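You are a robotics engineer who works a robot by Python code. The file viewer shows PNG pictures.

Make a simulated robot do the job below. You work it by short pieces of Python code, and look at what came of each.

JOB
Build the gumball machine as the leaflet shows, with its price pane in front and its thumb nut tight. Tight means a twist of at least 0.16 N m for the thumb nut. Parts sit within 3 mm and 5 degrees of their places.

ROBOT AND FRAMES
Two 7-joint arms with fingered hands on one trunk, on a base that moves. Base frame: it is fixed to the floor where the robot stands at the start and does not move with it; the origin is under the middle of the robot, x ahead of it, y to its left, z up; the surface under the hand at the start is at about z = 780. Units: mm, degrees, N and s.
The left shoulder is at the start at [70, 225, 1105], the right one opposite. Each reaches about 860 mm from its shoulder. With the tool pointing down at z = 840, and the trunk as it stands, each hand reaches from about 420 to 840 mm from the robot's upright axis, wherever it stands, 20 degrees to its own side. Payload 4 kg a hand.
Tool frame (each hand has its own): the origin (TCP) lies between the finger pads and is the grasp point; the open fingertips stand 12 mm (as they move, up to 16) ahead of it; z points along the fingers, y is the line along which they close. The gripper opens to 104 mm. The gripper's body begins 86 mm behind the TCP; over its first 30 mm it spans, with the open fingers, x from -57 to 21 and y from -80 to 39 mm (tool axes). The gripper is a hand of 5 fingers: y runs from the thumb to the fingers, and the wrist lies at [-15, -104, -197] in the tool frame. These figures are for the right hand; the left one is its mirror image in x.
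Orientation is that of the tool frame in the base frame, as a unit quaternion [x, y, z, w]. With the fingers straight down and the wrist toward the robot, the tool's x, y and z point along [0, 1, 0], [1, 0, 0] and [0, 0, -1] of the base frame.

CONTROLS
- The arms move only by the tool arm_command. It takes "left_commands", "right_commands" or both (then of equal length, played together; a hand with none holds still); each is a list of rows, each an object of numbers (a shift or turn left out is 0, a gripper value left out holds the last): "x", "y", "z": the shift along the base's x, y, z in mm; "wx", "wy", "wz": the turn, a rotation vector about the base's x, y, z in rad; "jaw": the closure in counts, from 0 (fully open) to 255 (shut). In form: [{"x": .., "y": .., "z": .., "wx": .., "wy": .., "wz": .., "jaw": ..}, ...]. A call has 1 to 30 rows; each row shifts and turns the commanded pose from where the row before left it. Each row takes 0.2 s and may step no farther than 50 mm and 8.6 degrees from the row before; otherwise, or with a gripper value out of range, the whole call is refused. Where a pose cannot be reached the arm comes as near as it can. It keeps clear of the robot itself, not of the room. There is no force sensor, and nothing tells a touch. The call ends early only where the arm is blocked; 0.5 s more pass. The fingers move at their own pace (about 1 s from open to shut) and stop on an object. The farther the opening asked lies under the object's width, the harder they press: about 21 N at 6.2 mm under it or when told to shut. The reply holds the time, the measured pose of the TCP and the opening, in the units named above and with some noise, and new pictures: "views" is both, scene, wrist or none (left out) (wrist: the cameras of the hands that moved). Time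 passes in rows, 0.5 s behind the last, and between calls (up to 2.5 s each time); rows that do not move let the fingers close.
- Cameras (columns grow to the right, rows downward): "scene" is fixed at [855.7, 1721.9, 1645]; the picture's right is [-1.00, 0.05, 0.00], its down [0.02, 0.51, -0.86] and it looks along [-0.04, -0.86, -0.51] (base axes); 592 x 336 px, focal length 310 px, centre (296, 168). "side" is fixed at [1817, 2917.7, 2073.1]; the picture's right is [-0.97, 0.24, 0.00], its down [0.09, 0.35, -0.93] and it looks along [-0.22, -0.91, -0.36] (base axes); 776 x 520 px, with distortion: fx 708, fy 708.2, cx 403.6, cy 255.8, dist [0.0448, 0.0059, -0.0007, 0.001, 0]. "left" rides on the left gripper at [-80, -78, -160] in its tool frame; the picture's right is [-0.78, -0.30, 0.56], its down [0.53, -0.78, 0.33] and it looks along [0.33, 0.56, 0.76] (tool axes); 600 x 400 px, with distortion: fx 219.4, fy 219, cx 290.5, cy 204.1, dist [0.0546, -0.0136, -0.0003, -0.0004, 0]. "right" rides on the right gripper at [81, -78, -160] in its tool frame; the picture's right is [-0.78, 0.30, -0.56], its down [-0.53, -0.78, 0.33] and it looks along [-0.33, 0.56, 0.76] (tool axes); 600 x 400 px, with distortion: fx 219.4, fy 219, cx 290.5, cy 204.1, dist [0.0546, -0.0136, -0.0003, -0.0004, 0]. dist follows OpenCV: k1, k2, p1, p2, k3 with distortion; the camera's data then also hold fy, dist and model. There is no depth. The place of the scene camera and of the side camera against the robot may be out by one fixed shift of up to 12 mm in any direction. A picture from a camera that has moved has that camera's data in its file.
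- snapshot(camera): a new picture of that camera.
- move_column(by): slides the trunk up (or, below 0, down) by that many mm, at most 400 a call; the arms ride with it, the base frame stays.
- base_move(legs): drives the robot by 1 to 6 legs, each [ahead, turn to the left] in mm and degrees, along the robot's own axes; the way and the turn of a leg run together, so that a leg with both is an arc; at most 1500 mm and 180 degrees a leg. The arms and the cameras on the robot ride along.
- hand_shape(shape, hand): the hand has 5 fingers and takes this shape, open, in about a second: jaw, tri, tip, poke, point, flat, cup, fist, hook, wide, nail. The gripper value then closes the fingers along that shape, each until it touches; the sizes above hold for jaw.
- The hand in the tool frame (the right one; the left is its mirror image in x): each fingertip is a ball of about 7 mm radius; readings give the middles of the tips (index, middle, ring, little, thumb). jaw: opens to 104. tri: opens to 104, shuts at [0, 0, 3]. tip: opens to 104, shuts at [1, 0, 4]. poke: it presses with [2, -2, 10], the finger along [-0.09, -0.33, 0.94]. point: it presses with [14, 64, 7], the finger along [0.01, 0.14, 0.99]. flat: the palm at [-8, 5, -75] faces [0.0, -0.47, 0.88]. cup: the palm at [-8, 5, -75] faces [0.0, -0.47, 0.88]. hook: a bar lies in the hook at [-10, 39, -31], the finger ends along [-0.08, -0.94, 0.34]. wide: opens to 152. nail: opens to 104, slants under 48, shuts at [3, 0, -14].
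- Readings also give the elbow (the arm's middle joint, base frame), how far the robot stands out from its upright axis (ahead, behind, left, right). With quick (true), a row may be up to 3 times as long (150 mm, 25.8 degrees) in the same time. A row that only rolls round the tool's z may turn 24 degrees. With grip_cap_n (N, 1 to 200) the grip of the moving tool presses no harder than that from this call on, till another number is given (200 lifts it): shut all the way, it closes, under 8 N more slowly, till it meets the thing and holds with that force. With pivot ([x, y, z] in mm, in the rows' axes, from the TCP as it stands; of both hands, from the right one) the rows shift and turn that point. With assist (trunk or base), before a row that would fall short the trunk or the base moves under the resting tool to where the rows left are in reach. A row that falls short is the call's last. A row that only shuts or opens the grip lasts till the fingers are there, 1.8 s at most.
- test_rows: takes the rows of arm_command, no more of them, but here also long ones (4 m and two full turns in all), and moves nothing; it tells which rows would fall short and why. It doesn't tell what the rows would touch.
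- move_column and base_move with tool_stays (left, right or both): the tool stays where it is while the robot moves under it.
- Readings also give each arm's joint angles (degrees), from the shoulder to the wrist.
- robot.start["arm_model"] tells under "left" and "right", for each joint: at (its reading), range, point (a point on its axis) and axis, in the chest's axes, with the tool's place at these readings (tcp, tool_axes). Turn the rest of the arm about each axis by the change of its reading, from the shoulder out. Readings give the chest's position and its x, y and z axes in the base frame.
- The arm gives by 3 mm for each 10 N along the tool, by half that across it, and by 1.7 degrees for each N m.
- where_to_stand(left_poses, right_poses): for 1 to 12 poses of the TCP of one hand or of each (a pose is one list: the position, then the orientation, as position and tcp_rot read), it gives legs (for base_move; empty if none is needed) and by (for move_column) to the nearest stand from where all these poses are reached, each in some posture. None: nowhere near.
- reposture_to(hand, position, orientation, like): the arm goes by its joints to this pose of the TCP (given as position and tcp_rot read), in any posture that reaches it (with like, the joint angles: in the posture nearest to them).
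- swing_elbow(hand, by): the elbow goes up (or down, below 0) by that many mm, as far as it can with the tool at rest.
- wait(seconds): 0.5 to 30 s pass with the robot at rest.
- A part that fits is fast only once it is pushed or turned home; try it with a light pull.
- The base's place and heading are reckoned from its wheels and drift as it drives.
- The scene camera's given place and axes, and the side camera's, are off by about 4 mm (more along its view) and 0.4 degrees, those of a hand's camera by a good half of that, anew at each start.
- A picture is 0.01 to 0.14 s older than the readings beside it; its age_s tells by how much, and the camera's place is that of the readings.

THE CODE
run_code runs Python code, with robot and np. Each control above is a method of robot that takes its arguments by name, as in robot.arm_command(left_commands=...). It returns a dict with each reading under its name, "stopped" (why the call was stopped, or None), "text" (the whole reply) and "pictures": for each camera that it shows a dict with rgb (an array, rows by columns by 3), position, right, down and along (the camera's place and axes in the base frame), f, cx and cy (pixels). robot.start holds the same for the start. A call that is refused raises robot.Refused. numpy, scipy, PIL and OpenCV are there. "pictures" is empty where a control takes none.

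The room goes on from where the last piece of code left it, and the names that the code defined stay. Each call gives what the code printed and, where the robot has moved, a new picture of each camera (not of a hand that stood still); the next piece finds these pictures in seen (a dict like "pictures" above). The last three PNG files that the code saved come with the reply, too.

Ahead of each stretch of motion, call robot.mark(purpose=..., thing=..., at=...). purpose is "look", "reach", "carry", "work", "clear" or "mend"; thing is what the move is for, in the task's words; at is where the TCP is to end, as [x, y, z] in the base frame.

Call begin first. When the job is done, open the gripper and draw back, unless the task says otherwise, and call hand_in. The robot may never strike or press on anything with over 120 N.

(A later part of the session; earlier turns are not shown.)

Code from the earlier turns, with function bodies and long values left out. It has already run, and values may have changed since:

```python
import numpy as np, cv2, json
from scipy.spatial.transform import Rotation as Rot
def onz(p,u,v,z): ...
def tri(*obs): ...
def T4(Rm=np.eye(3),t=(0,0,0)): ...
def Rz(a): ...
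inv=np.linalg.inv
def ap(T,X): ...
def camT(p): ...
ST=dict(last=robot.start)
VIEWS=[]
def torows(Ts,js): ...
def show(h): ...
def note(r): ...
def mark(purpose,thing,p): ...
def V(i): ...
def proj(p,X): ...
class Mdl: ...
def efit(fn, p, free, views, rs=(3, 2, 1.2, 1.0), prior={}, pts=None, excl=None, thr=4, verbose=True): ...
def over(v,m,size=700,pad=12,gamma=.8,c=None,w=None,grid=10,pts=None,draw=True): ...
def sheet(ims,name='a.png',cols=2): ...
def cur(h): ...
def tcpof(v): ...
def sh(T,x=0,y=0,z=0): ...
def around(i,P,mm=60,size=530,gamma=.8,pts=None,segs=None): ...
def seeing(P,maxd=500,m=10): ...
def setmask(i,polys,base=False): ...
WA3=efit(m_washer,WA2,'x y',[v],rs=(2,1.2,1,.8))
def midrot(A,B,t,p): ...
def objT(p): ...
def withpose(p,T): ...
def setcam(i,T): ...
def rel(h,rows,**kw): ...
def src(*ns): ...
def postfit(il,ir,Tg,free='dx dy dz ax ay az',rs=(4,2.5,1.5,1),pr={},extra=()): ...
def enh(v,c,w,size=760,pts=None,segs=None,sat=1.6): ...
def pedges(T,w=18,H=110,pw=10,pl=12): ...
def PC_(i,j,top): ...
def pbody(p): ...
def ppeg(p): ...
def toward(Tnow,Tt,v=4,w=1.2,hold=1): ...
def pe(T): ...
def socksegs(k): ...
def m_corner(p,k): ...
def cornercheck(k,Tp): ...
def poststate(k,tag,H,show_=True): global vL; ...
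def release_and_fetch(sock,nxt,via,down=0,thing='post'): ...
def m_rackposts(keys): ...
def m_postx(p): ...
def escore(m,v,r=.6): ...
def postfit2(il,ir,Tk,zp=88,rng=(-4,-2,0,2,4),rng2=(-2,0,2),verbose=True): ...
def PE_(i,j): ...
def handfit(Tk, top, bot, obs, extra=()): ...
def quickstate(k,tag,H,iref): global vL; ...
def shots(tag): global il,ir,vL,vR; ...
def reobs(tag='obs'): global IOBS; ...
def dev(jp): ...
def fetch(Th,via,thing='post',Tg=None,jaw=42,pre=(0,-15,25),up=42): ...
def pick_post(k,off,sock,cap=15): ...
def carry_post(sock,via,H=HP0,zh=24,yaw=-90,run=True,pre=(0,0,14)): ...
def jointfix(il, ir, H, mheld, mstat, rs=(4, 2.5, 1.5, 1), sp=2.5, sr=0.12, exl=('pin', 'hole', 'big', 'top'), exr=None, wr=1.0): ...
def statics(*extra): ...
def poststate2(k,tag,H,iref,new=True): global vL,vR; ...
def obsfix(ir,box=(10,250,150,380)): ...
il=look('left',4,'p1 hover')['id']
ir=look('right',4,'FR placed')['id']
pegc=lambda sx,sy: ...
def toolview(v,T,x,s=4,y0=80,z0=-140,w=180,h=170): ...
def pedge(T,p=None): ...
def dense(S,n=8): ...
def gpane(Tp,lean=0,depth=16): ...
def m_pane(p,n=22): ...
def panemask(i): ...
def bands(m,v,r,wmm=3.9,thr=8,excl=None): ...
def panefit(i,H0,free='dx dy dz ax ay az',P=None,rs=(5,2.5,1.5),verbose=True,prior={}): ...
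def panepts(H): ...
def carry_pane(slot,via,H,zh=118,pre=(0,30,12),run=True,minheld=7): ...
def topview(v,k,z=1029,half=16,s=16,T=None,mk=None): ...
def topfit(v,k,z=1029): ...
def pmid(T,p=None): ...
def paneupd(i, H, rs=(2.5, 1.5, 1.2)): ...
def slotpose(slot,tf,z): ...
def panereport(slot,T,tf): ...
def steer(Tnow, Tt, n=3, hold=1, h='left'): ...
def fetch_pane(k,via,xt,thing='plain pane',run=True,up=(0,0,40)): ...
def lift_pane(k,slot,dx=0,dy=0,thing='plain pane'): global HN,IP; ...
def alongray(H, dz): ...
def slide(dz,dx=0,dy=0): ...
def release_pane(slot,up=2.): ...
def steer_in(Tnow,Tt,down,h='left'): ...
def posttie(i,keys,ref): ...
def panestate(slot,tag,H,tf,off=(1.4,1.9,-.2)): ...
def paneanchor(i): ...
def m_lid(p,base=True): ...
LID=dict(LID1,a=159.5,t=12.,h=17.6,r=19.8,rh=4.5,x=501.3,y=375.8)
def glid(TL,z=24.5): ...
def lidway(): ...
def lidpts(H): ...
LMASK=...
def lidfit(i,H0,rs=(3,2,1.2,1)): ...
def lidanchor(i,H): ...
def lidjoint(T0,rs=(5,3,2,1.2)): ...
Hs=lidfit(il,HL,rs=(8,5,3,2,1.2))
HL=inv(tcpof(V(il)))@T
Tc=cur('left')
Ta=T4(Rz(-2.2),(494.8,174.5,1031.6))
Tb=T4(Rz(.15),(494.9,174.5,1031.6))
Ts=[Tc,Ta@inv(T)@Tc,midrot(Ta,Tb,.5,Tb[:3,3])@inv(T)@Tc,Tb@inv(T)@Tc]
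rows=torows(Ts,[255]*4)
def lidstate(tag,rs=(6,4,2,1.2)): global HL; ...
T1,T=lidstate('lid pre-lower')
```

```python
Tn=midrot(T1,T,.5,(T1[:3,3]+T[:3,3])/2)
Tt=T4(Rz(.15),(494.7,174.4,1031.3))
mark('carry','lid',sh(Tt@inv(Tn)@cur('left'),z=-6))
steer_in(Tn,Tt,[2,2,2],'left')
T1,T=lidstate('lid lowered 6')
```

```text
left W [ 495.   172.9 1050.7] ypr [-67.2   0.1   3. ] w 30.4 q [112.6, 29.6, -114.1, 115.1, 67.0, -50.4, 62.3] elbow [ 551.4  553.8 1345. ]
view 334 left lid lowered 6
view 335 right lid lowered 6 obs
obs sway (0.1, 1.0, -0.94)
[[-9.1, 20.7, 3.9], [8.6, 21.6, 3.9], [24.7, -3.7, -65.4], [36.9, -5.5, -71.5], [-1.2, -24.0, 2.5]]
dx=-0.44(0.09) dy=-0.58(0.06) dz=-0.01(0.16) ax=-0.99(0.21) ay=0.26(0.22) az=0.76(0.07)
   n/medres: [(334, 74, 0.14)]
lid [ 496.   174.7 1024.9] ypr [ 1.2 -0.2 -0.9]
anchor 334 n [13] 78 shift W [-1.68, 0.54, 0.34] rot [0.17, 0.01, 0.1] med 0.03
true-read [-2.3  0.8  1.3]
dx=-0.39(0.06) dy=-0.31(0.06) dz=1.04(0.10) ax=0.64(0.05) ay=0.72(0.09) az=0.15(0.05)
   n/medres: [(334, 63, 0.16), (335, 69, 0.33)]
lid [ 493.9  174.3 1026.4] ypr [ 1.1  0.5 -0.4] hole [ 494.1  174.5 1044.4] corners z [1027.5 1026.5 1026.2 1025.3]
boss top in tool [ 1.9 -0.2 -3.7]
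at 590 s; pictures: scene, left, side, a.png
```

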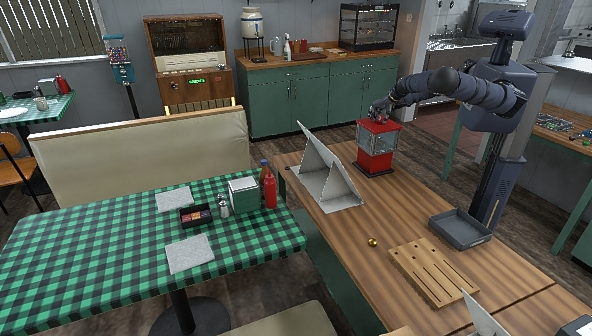

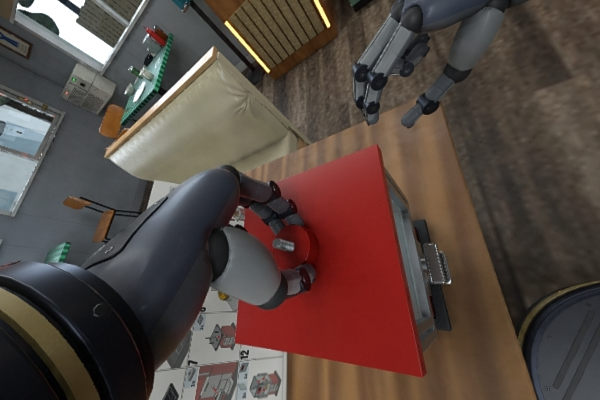

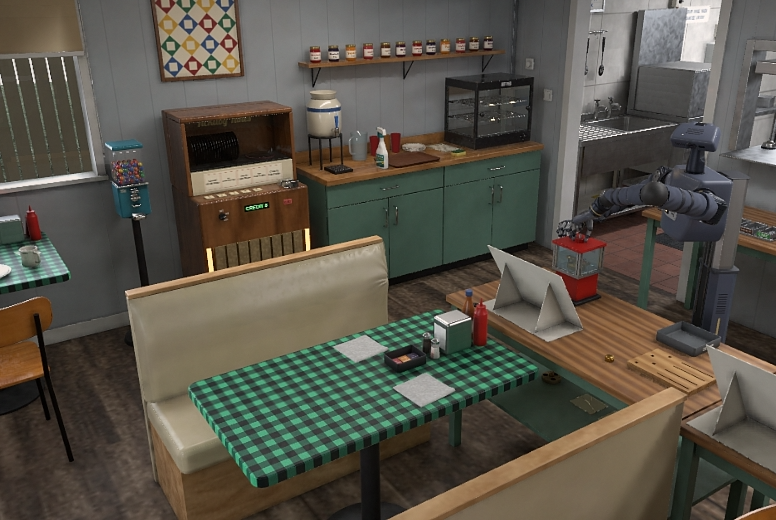

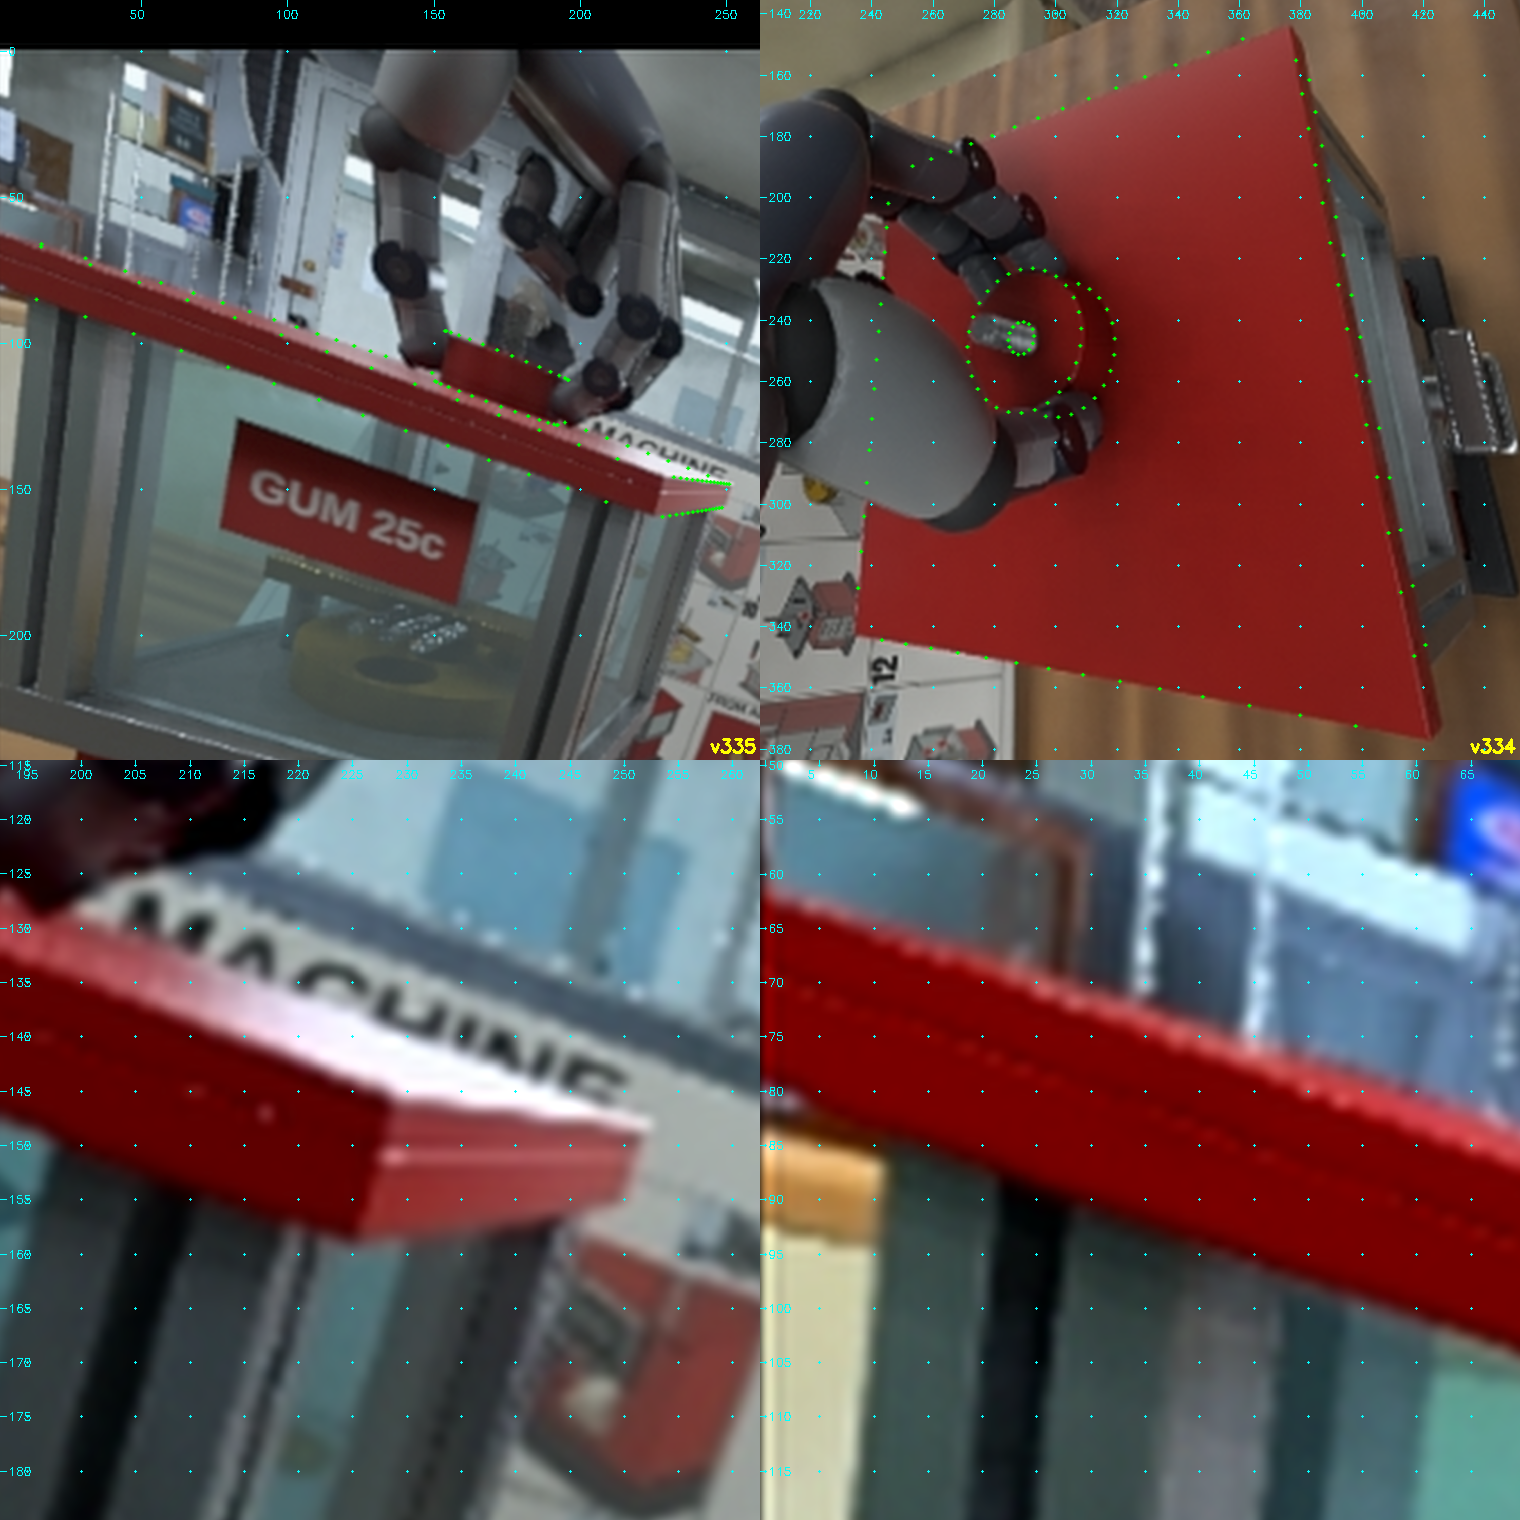

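```python
mark('carry','lid',sh(cur('left'),z=-4.5))
rel('left',[(0,0,-2),(0,0,-1.5),(0,0,-1),(0,0,0)])
T1,T=lidstate('lid lowered 10.5')
```

```text
left W [ 494.3  172.8 1048.2] ypr [-67.3   0.1   3. ] w 30.4 q [112.1, 29.5, -114.2, 115.1, 66.4, -50.4, 62.5] elbow [ 552.1  550.5 1341.7]
view 336 left lid lowered 10.5
view 337 right lid lowered 10.5 obs
obs sway (0.13, 1.25, -0.38)
[[-9.1, 20.7, 3.9], [8.6, 21.6, 3.9], [24.7, -3.7, -65.4], [36.9, -5.5, -71.5], [-1.2, -24.0, 2.5]]
dx=0.04(0.08) dy=0.15(0.06) dz=0.18(0.16) ax=0.48(0.23) ay=0.18(0.18) az=-0.15(0.07)
   n/medres: [(336, 73, 0.11)]
lid [ 495.3  174.7 1022.6] ypr [ 0.9 -0.  -0.5]
anchor 336 n [13] 78 shift W [-0.95, 0.6, 0.44] rot [0.08, -0.0, 0.05] med 0.03
true-read [-1.5  1.1  1.3]
dx=-0.30(0.06) dy=-0.21(0.06) dz=0.56(0.08) ax=0.71(0.05) ay=0.57(0.08) az=0.14(0.06)
   n/medres: [(336, 64, 0.19), (337, 69, 0.23)]
lid [ 494.1  174.8 1023.7] ypr [1.  0.5 0.2] hole [ 494.3  174.7 1041.7] corners z [1024.1 1024.6 1022.7 1023.2]
boss top in tool [ 2.  -0.1 -3.4]
at 591 s; pictures: scene, side, a.png
```

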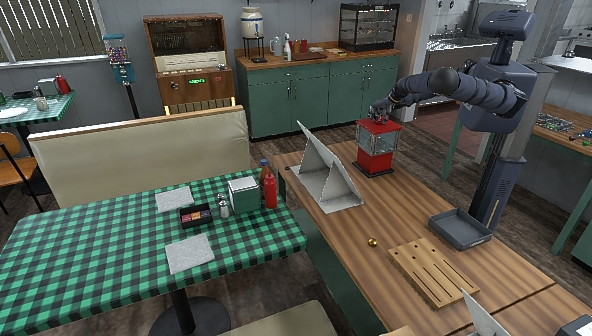

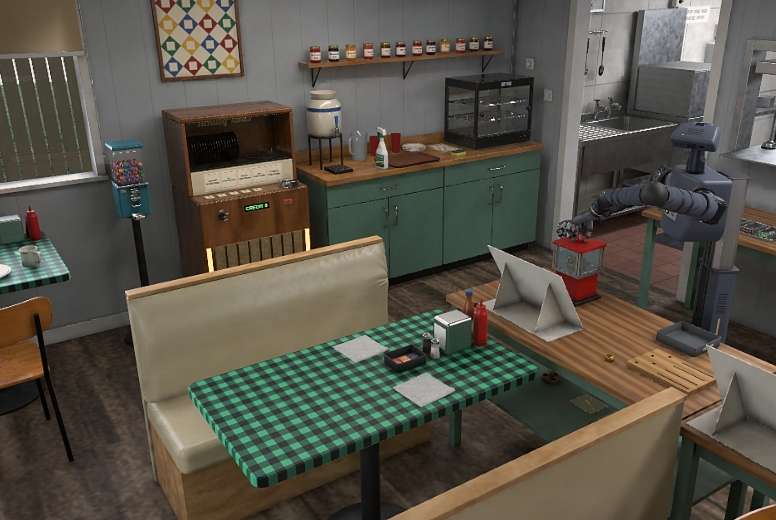

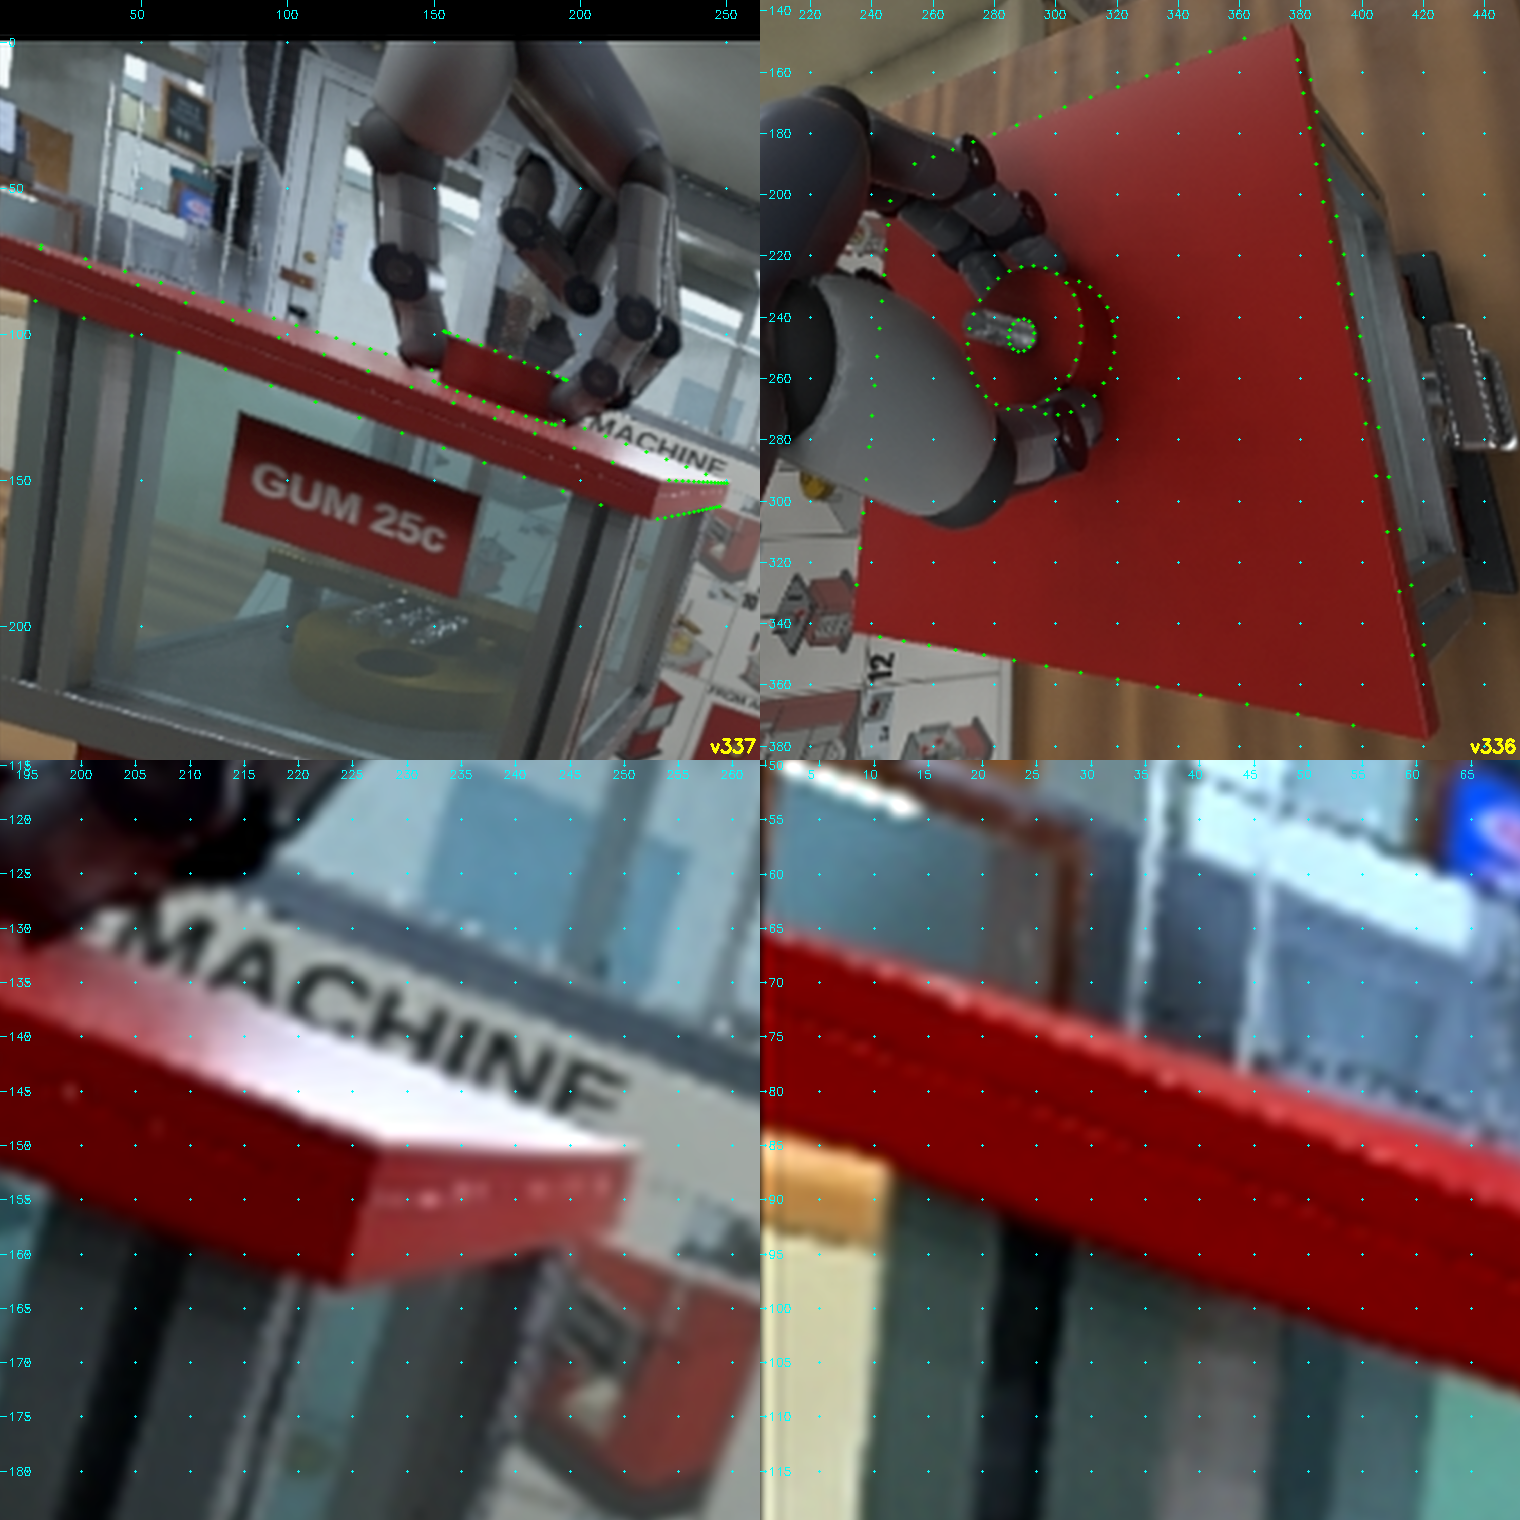

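```python
LIDF=withpose(LID,T4(Rz(.9),(494.6,174.7,1023.2)))
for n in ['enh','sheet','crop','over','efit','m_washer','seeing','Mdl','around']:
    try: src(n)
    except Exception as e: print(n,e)
print(WA3)
ids=[255,256,257,258,272,274,285,287,298,300,244]
for i in ids:
    v=V(i);p=proj(v,np.array([[820,648,792.]]))[0];print(i,p.round(1),camT(v)[:3,3].round(0),np.linalg.norm(camT(v)[:3,3]-[820,648,792]).round(0))
```

```text
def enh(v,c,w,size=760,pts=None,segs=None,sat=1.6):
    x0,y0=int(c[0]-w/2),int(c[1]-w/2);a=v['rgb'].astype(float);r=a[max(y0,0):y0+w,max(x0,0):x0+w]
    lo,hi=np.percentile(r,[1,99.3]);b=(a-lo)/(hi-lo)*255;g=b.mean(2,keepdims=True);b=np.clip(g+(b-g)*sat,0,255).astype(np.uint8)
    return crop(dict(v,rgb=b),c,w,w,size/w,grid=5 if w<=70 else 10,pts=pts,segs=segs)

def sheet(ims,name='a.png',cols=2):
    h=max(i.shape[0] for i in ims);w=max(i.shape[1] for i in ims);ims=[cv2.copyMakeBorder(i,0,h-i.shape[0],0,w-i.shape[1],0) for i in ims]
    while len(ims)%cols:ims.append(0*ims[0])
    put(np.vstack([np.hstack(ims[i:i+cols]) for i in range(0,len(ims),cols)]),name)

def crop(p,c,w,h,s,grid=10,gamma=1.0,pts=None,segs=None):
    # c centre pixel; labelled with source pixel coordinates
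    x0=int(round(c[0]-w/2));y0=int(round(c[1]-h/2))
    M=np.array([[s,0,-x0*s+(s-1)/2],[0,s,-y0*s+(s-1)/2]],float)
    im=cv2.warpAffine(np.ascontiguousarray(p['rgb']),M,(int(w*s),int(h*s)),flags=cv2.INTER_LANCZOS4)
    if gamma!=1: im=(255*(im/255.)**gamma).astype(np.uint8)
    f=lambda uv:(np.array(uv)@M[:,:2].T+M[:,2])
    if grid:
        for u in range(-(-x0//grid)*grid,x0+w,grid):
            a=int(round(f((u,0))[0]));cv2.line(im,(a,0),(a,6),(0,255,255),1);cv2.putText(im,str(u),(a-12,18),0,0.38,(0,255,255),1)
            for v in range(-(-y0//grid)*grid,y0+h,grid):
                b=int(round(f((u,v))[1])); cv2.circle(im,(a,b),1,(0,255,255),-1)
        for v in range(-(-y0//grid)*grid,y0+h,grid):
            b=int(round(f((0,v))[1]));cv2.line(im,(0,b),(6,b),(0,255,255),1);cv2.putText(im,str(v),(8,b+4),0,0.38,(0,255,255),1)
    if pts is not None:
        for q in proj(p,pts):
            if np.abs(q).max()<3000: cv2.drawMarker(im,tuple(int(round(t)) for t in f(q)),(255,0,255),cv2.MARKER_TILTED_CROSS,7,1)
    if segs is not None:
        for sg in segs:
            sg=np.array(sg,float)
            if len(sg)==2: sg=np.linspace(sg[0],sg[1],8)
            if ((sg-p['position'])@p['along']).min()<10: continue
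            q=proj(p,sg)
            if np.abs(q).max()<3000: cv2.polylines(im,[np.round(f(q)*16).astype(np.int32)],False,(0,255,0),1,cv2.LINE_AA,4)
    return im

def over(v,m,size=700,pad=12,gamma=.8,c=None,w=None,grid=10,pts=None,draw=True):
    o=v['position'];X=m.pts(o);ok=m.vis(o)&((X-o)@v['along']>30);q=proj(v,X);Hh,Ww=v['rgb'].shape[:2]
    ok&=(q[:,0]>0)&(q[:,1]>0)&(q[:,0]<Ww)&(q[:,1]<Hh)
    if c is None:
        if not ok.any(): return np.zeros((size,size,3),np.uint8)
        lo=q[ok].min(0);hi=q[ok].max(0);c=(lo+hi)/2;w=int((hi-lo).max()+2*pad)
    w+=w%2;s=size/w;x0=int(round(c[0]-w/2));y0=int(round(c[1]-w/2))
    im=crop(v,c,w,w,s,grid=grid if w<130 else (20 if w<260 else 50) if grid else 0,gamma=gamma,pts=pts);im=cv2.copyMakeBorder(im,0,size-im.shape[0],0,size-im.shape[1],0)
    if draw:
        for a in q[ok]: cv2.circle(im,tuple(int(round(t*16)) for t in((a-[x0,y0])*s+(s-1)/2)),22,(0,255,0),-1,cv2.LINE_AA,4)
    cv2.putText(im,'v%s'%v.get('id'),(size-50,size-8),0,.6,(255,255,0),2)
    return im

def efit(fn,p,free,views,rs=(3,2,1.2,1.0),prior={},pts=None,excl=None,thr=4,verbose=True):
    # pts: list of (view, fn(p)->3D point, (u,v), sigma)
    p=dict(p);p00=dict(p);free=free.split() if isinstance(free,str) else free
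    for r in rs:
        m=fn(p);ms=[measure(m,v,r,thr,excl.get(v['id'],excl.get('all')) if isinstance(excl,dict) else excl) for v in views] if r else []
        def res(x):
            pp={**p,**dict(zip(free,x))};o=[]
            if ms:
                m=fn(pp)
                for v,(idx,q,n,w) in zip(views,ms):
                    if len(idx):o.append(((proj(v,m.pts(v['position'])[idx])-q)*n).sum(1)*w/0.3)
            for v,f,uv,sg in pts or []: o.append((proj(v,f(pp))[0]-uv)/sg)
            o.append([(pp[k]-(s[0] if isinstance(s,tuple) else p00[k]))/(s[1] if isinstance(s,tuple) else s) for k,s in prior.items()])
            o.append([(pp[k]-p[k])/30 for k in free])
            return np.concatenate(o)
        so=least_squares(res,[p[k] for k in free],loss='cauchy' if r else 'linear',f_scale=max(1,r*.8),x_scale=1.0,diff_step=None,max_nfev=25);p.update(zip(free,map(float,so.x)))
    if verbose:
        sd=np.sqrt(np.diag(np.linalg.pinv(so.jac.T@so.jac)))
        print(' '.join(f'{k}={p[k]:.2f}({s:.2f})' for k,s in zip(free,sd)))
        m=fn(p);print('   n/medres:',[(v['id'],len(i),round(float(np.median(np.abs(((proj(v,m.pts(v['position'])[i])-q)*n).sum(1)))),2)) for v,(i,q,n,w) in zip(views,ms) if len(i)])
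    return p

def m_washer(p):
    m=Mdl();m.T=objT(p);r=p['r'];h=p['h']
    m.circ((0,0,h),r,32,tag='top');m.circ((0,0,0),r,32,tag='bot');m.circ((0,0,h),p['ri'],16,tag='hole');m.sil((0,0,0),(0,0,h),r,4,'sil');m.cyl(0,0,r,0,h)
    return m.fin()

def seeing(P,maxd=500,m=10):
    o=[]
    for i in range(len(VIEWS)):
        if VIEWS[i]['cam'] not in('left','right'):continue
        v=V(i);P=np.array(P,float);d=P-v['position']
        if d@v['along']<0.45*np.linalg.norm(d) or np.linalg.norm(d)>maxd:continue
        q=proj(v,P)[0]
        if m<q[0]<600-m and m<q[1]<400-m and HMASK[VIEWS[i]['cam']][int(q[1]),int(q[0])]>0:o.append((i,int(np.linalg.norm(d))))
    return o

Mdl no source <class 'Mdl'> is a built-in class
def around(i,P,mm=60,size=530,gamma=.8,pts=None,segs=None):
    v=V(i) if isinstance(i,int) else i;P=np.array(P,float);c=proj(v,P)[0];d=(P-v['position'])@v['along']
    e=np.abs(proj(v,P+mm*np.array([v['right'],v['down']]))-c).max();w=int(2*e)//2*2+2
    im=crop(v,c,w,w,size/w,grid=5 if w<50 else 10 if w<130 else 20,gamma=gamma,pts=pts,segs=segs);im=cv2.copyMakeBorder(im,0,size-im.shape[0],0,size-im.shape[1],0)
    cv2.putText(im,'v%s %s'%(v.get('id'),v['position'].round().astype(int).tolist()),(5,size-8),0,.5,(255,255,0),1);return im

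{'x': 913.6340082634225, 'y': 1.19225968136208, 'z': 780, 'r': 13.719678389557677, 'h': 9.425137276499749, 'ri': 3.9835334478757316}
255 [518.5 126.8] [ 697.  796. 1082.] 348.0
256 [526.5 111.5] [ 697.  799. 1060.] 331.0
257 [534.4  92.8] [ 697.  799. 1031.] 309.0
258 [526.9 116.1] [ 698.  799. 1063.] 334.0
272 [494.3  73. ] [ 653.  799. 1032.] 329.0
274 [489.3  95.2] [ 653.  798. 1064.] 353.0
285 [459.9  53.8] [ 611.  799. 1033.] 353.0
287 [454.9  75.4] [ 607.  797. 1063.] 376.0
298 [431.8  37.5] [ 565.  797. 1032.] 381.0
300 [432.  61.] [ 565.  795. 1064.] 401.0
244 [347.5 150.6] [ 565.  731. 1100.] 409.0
at 591 s; pictures: none, as the robot has not moved
```

```python
sheet([around(i,(820,648,792),45,size=500) for i in [255,257,272,285,298,244]],cols=3)
print([(i,VIEWS[i].get('tag',VIEWS[i].get('note'))) for i,_ in seeing((820,648,792),600)])
print(VIEWS[255].keys())
```

```text
[(13, 'to chute 1'), (28, 'parts left'), (31, 'over body'), (32, 'body pregrasp'), (33, 'body gripped'), (35, 'wall pregrasp'), (36, 'straddle again'), (37, 'body gripped'), (38, 'body lifted'), (48, 'at coin plate'), (49, 'coin plate gripped'), (105, 'deck turned L'), (126, 'wheel pre L'), (128, 'wheel gripped L'), (129, 'wheel gripped L2'), (130, 'wheel gripped L3'), (131, 'wheel gripped L4'), (133, 'wheel gripped L5'), (134, 'wheel lifted'), (135, 'wheel carried'), (194, 'at L'), (196, 'p4 hover'), (197, 'p4 gripped'), (198, 'p4 lifted'), (215, 'p2 hover'), (217, 'p2 lifted'), (236, 'p3 hover'), (237, 'p3 lifted'), (244, 'p1 hover'), (246, 'p1 lifted'), (255, 'pane4 hover'), (256, 'pane4 pre'), (257, 'pane4 gripped'), (258, 'pane4 lifted'), (272, 'pane3 pre'), (274, 'pane3 lifted'), (285, 'pane2 pre'), (287, 'pane2 lifted'), (298, 'pane1 pre'), (300, 'pane1 lifted')]
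dict_keys(['raw', 'cam', 'stand', 'tag', 'id', 'tcp', 'tips', 'read', 'best', 'fix'])
at 591 s; pictures: a.png
```

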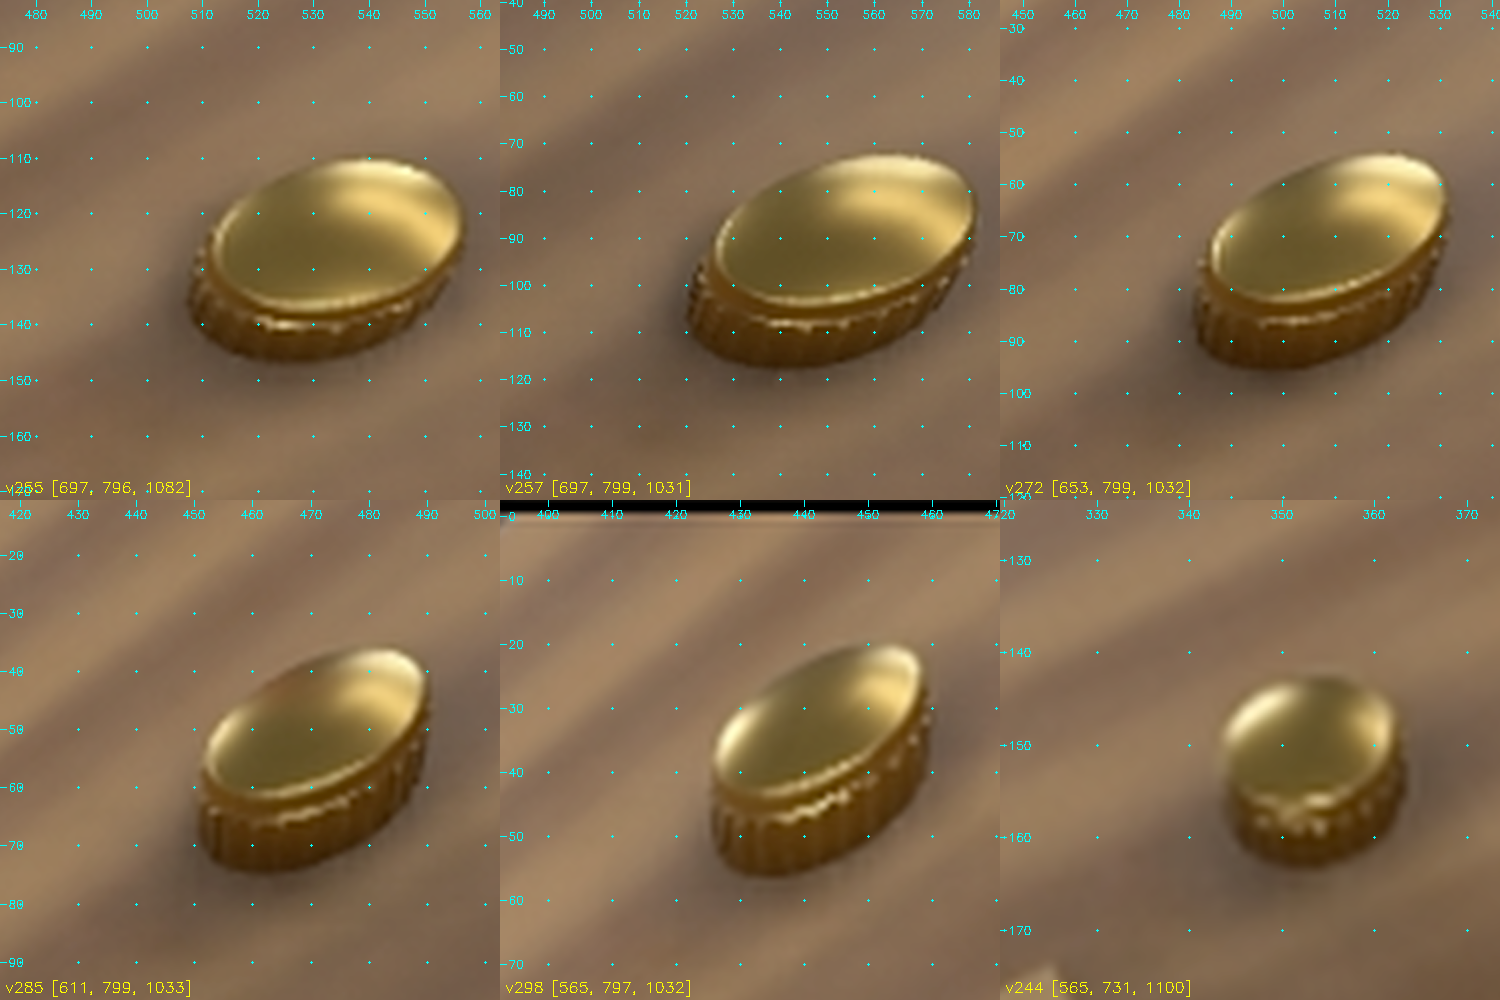

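```python
def m_nut(p):
    m=Mdl();m.T=objT(p);r=p['r']
    m.circ((0,0,p['h']),p['rt'],32,tag='top');m.circ((0,0,p['h0']),r,32,tag='bot');m.sil((0,0,p['h0']),(0,0,p['h1']),r,4,'sil');m.cyl(0,0,r,p['h0'],p['h1']);m.cyl(0,0,p['rt']-.3,p['h0'],p['h']-.1)
    return m.fin()
NU=dict(x=820,y=648,z=780,r=18,rt=17,h=27,h1=24,h0=6)
ids=[255,256,257,258,272,274,285,287,298,300,244]
# top-centre triangulation
print(tri([(V(255),(534,123.5)),(V(257),(553,88)),(V(272),(509,68)),(V(285),(471,49)),(V(298),(442,32)),(V(244),(353,149.5))]))
```

```text
Traceback (most recent call last):
  File "code462", line 9, in <module>
    print(tri([(V(255),(534,123.5)),(V(257),(553,88)),(V(272),(509,68)),(V(285),(471,49)),(V(298),(442,32)),(V(244),(353,149.5))]))
          ~~~^^^^^^^^^^^^^^^^^^^^^^^^^^^^^^^^^^^^^^^^^^^^^^^^^^^^^^^^^^^^^^^^^^^^^^^^^^^^^^^^^^^^^^^^^^^^^^^^^^^^^^^^^^^^^^^^^^^^^
  File "code2", line 18, in tri
    for p,u,v in obs:
        ^^^^^
ValueError: too many values to unpack (expected 3)
at 591 s; pictures: none, as the robot has not moved
```

```python
print(tri([(V(255),534,123.5),(V(257),553,88),(V(272),509,68),(V(285),471,49),(V(298),442,32),(V(244),353,149.5)]))
for i,uv in [(255,(534,123.5)),(257,(553,88)),(272,(509,68)),(285,(471,49)),(298,(442,32)),(244,(353,149.5))]:
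    print(i,onz(V(i),*uv,810),VIEWS[i]['fix'] is not None and np.abs(VIEWS[i]['fix']-np.eye(4)).max()>1e-6)
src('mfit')
```

```text
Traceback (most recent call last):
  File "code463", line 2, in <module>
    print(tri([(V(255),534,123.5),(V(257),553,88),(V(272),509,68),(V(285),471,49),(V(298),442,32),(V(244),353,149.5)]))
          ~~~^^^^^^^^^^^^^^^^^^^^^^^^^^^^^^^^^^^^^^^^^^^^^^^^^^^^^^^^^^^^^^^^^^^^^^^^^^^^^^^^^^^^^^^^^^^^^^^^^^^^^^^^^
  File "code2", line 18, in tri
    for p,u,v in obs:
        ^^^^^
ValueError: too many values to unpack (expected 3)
at 591 s; pictures: none, as the robot has not moved
```

```python
ob=[(255,534,123.5),(257,553,88),(272,509,68),(285,471,49),(298,442,32),(244,353,149.5)]
print(tri(*[(V(i),u,v) for i,u,v in ob]))
for i,u,v in ob: print(i,onz(V(i),u,v,806))
sheet([around(i,(820,648,792),45,size=500) for i in [13,28,35,48,126,196]],cols=3)
```

```text
(array([813.6, 640.5, 794.7]), [0.5, 0.3, 0.2, 0.8, 0.3, 0.6])
255 [809.1 646.  806. ]
257 [807.8 648.1 806. ]
272 [805.8 648.2 806. ]
285 [804.  648.8 806. ]
298 [801.6 647.8 806. ]
244 [805.2 643.6 806. ]
at 591 s; pictures: a.png
```

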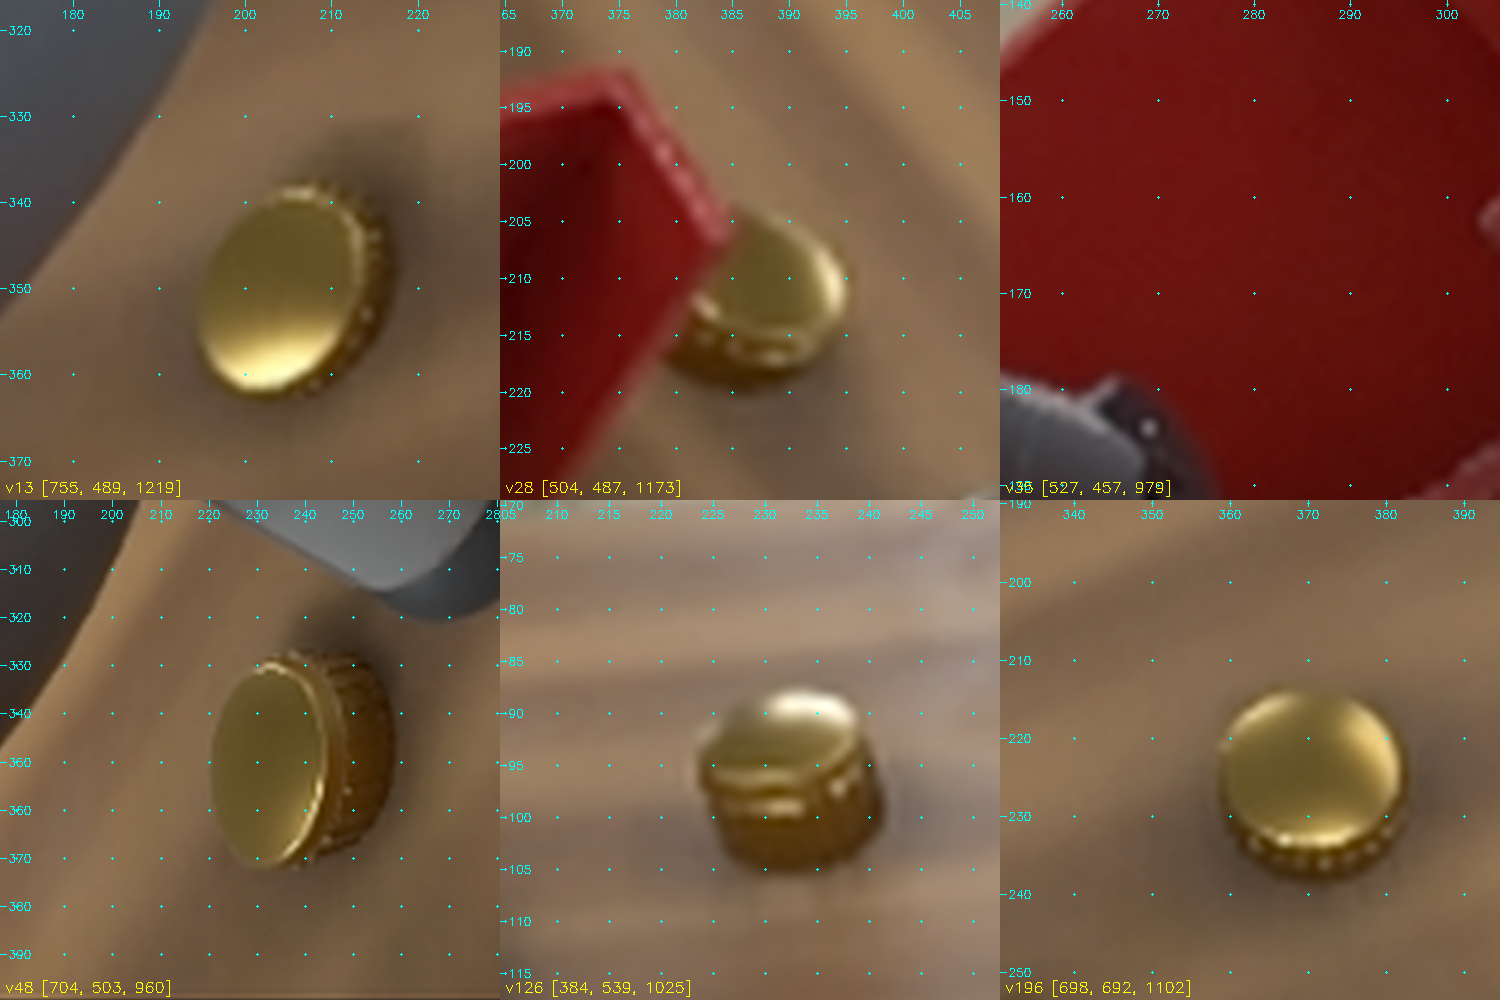

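```python
def m_nut(p):
    m=Mdl();m.T=objT(p);r=p['r'];h=p['h']
    m.circ((0,0,h),r-p['d'],32,tag='top');m.circ((0,0,0),r,32,tag='bot');m.sil((0,0,0),(0,0,h-5),r,4,'sil');m.cyl(0,0,r,0,h-5);m.cyl(0,0,r-p['d']-.3,0,h-.1)
    return m.fin()
ims=[]
for i,u,v in ob+[(48,232,350),(196,370.5,224),(126,231,92.5)]:
    X=onz(V(i),u,v,802)
    p=efit(m_nut,dict(x=X[0],y=X[1],z=780,r=19.5,h=22,d=1.),'x y r h',[V(i)],rs=(3,2,1.2,1))
    ims.append(over(V(i),m_nut(p),size=500))
sheet(ims,cols=3)
```

```text
x=810.56(0.33) y=644.08(0.45) r=17.79(0.12) h=18.65(0.82)
   n/medres: [(255, 42, 0.35)]
x=807.87(0.39) y=647.90(0.59) r=18.24(0.20) h=23.52(0.82)
   n/medres: [(257, 35, 0.39)]
x=809.22(0.26) y=643.76(0.31) r=18.10(0.14) h=18.18(0.44)
   n/medres: [(272, 44, 0.36)]
x=806.04(0.50) y=647.18(0.43) r=17.23(0.16) h=21.94(0.61)
   n/medres: [(285, 42, 0.3)]
x=804.96(0.51) y=644.81(0.35) r=17.63(0.13) h=21.11(0.51)
   n/medres: [(298, 44, 0.22)]
x=803.93(0.89) y=644.90(0.36) r=15.65(0.16) h=27.52(1.12)
   n/medres: [(244, 46, 0.19)]
x=807.18(0.41) y=635.19(0.53) r=17.60(0.13) h=22.60(0.63)
   n/medres: [(48, 35, 0.22)]
x=806.90(0.73) y=643.72(0.35) r=17.14(0.18) h=26.04(2.00)
   n/medres: [(196, 46, 0.23)]
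x=798.27(1.19) y=637.85(0.35) r=15.53(0.17) h=24.90(0.65)
   n/medres: [(126, 49, 0.15)]
at 591 s; pictures: a.png
```

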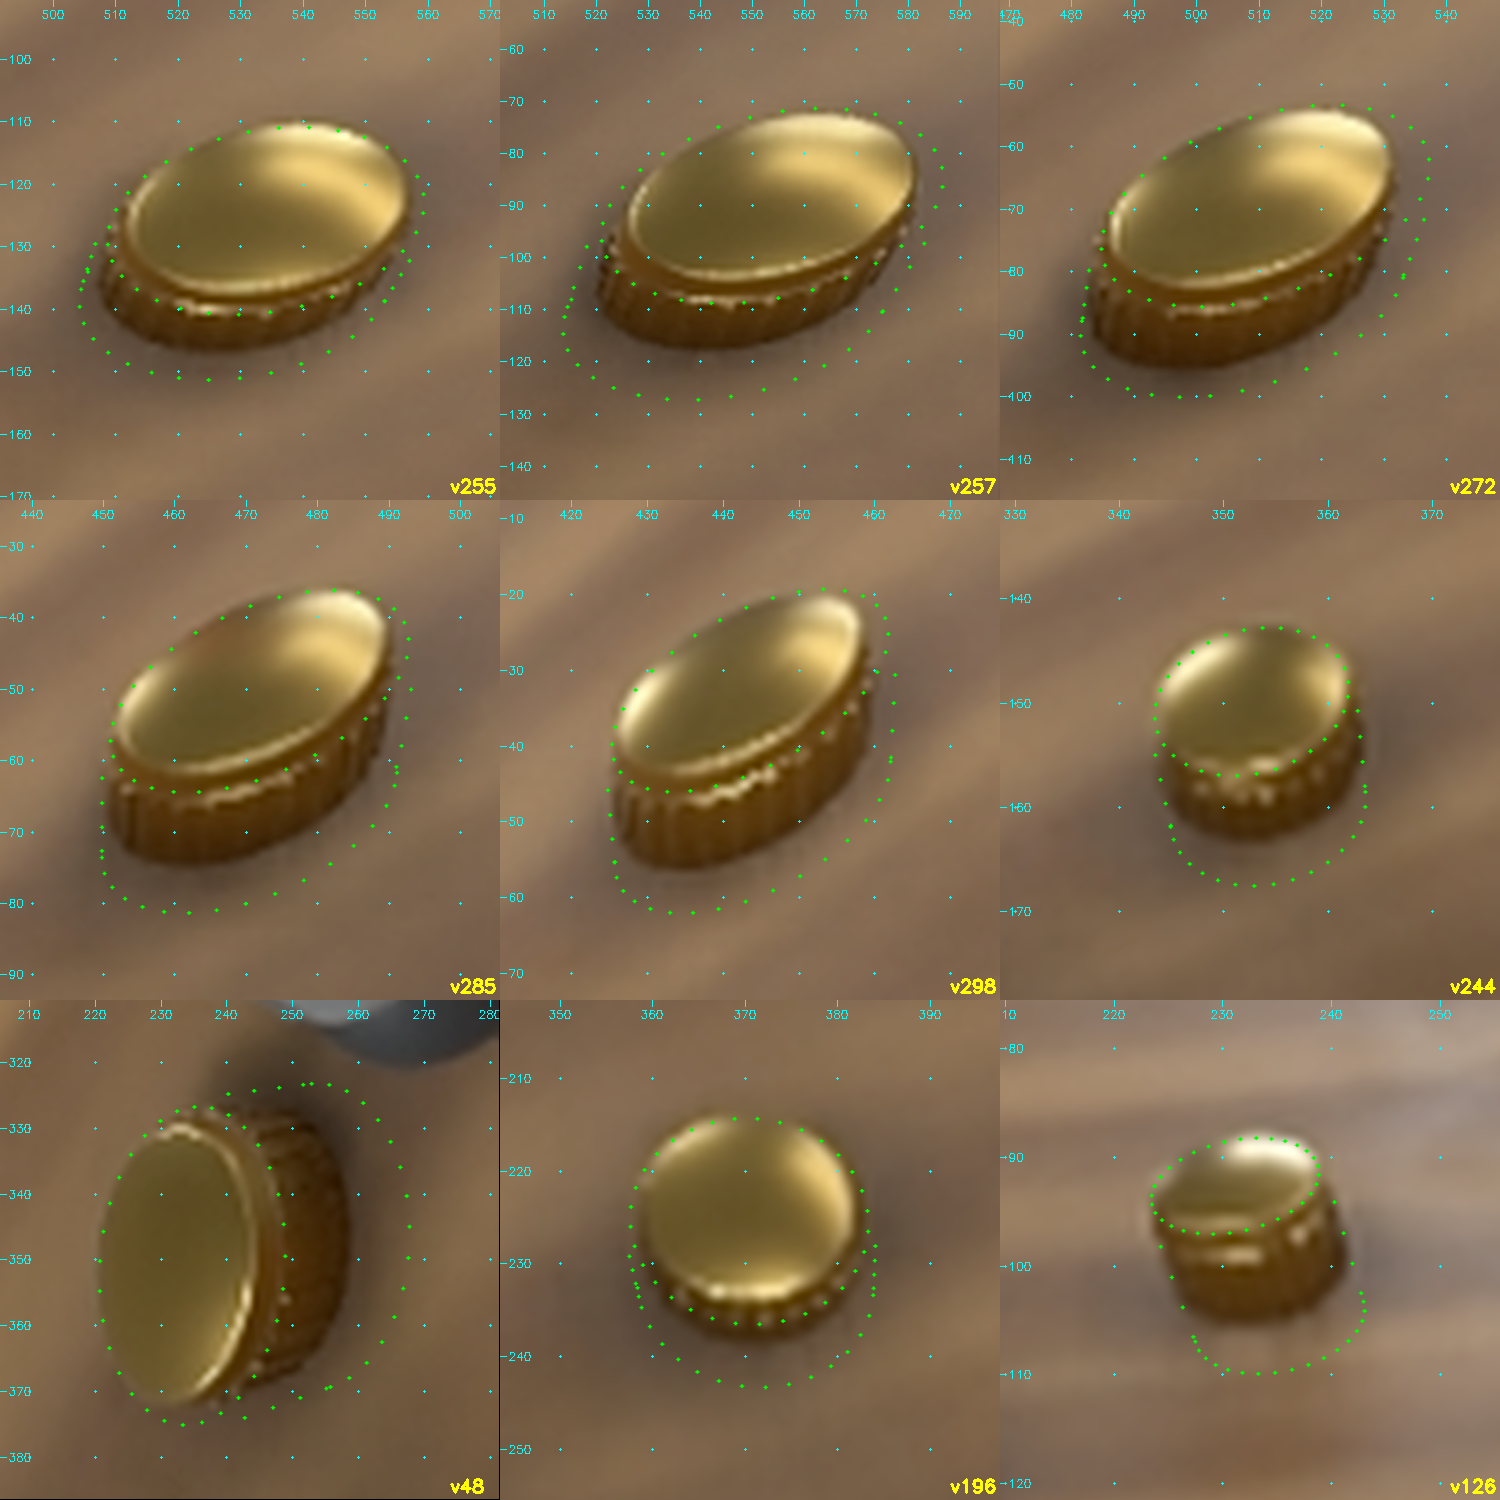

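```python
ims=[]
for i,u,v in ob+[(48,232,350),(196,370.5,224),(126,231,92.5)]:
    X=onz(V(i),u,v,795.5)
    p=efit(m_nut,dict(x=X[0],y=X[1],z=780,r=15.5,h=15.5,d=.5),'x y r h',[V(i)],rs=(2,1.5,1.2,1))
    ims.append(over(V(i),m_nut(p),size=500))
sheet(ims,cols=3)
```

```text
x=812.41(0.13) y=642.21(0.16) r=15.52(0.08) h=17.87(0.32)
   n/medres: [(255, 56, 0.21)]
x=811.76(0.12) y=642.78(0.13) r=15.50(0.06) h=17.54(0.22)
   n/medres: [(257, 56, 0.16)]
x=811.93(0.15) y=643.20(0.15) r=15.53(0.08) h=17.34(0.24)
   n/medres: [(272, 55, 0.17)]
x=811.96(0.17) y=643.52(0.16) r=15.60(0.09) h=17.26(0.22)
   n/medres: [(285, 56, 0.16)]
x=811.23(0.22) y=642.21(0.14) r=15.56(0.10) h=17.11(0.25)
   n/medres: [(298, 57, 0.19)]
x=812.40(0.30) y=641.85(0.18) r=15.77(0.15) h=17.10(0.45)
   n/medres: [(244, 56, 0.15)]
x=812.37(0.16) y=641.08(0.19) r=15.42(0.08) h=17.66(0.24)
   n/medres: [(48, 54, 0.19)]
x=811.45(0.25) y=642.24(0.14) r=15.40(0.11) h=19.35(0.73)
   n/medres: [(196, 56, 0.14)]
x=813.38(0.46) y=641.71(0.20) r=15.84(0.17) h=16.95(0.30)
   n/medres: [(126, 56, 0.12)]
at 591 s; pictures: a.png
```

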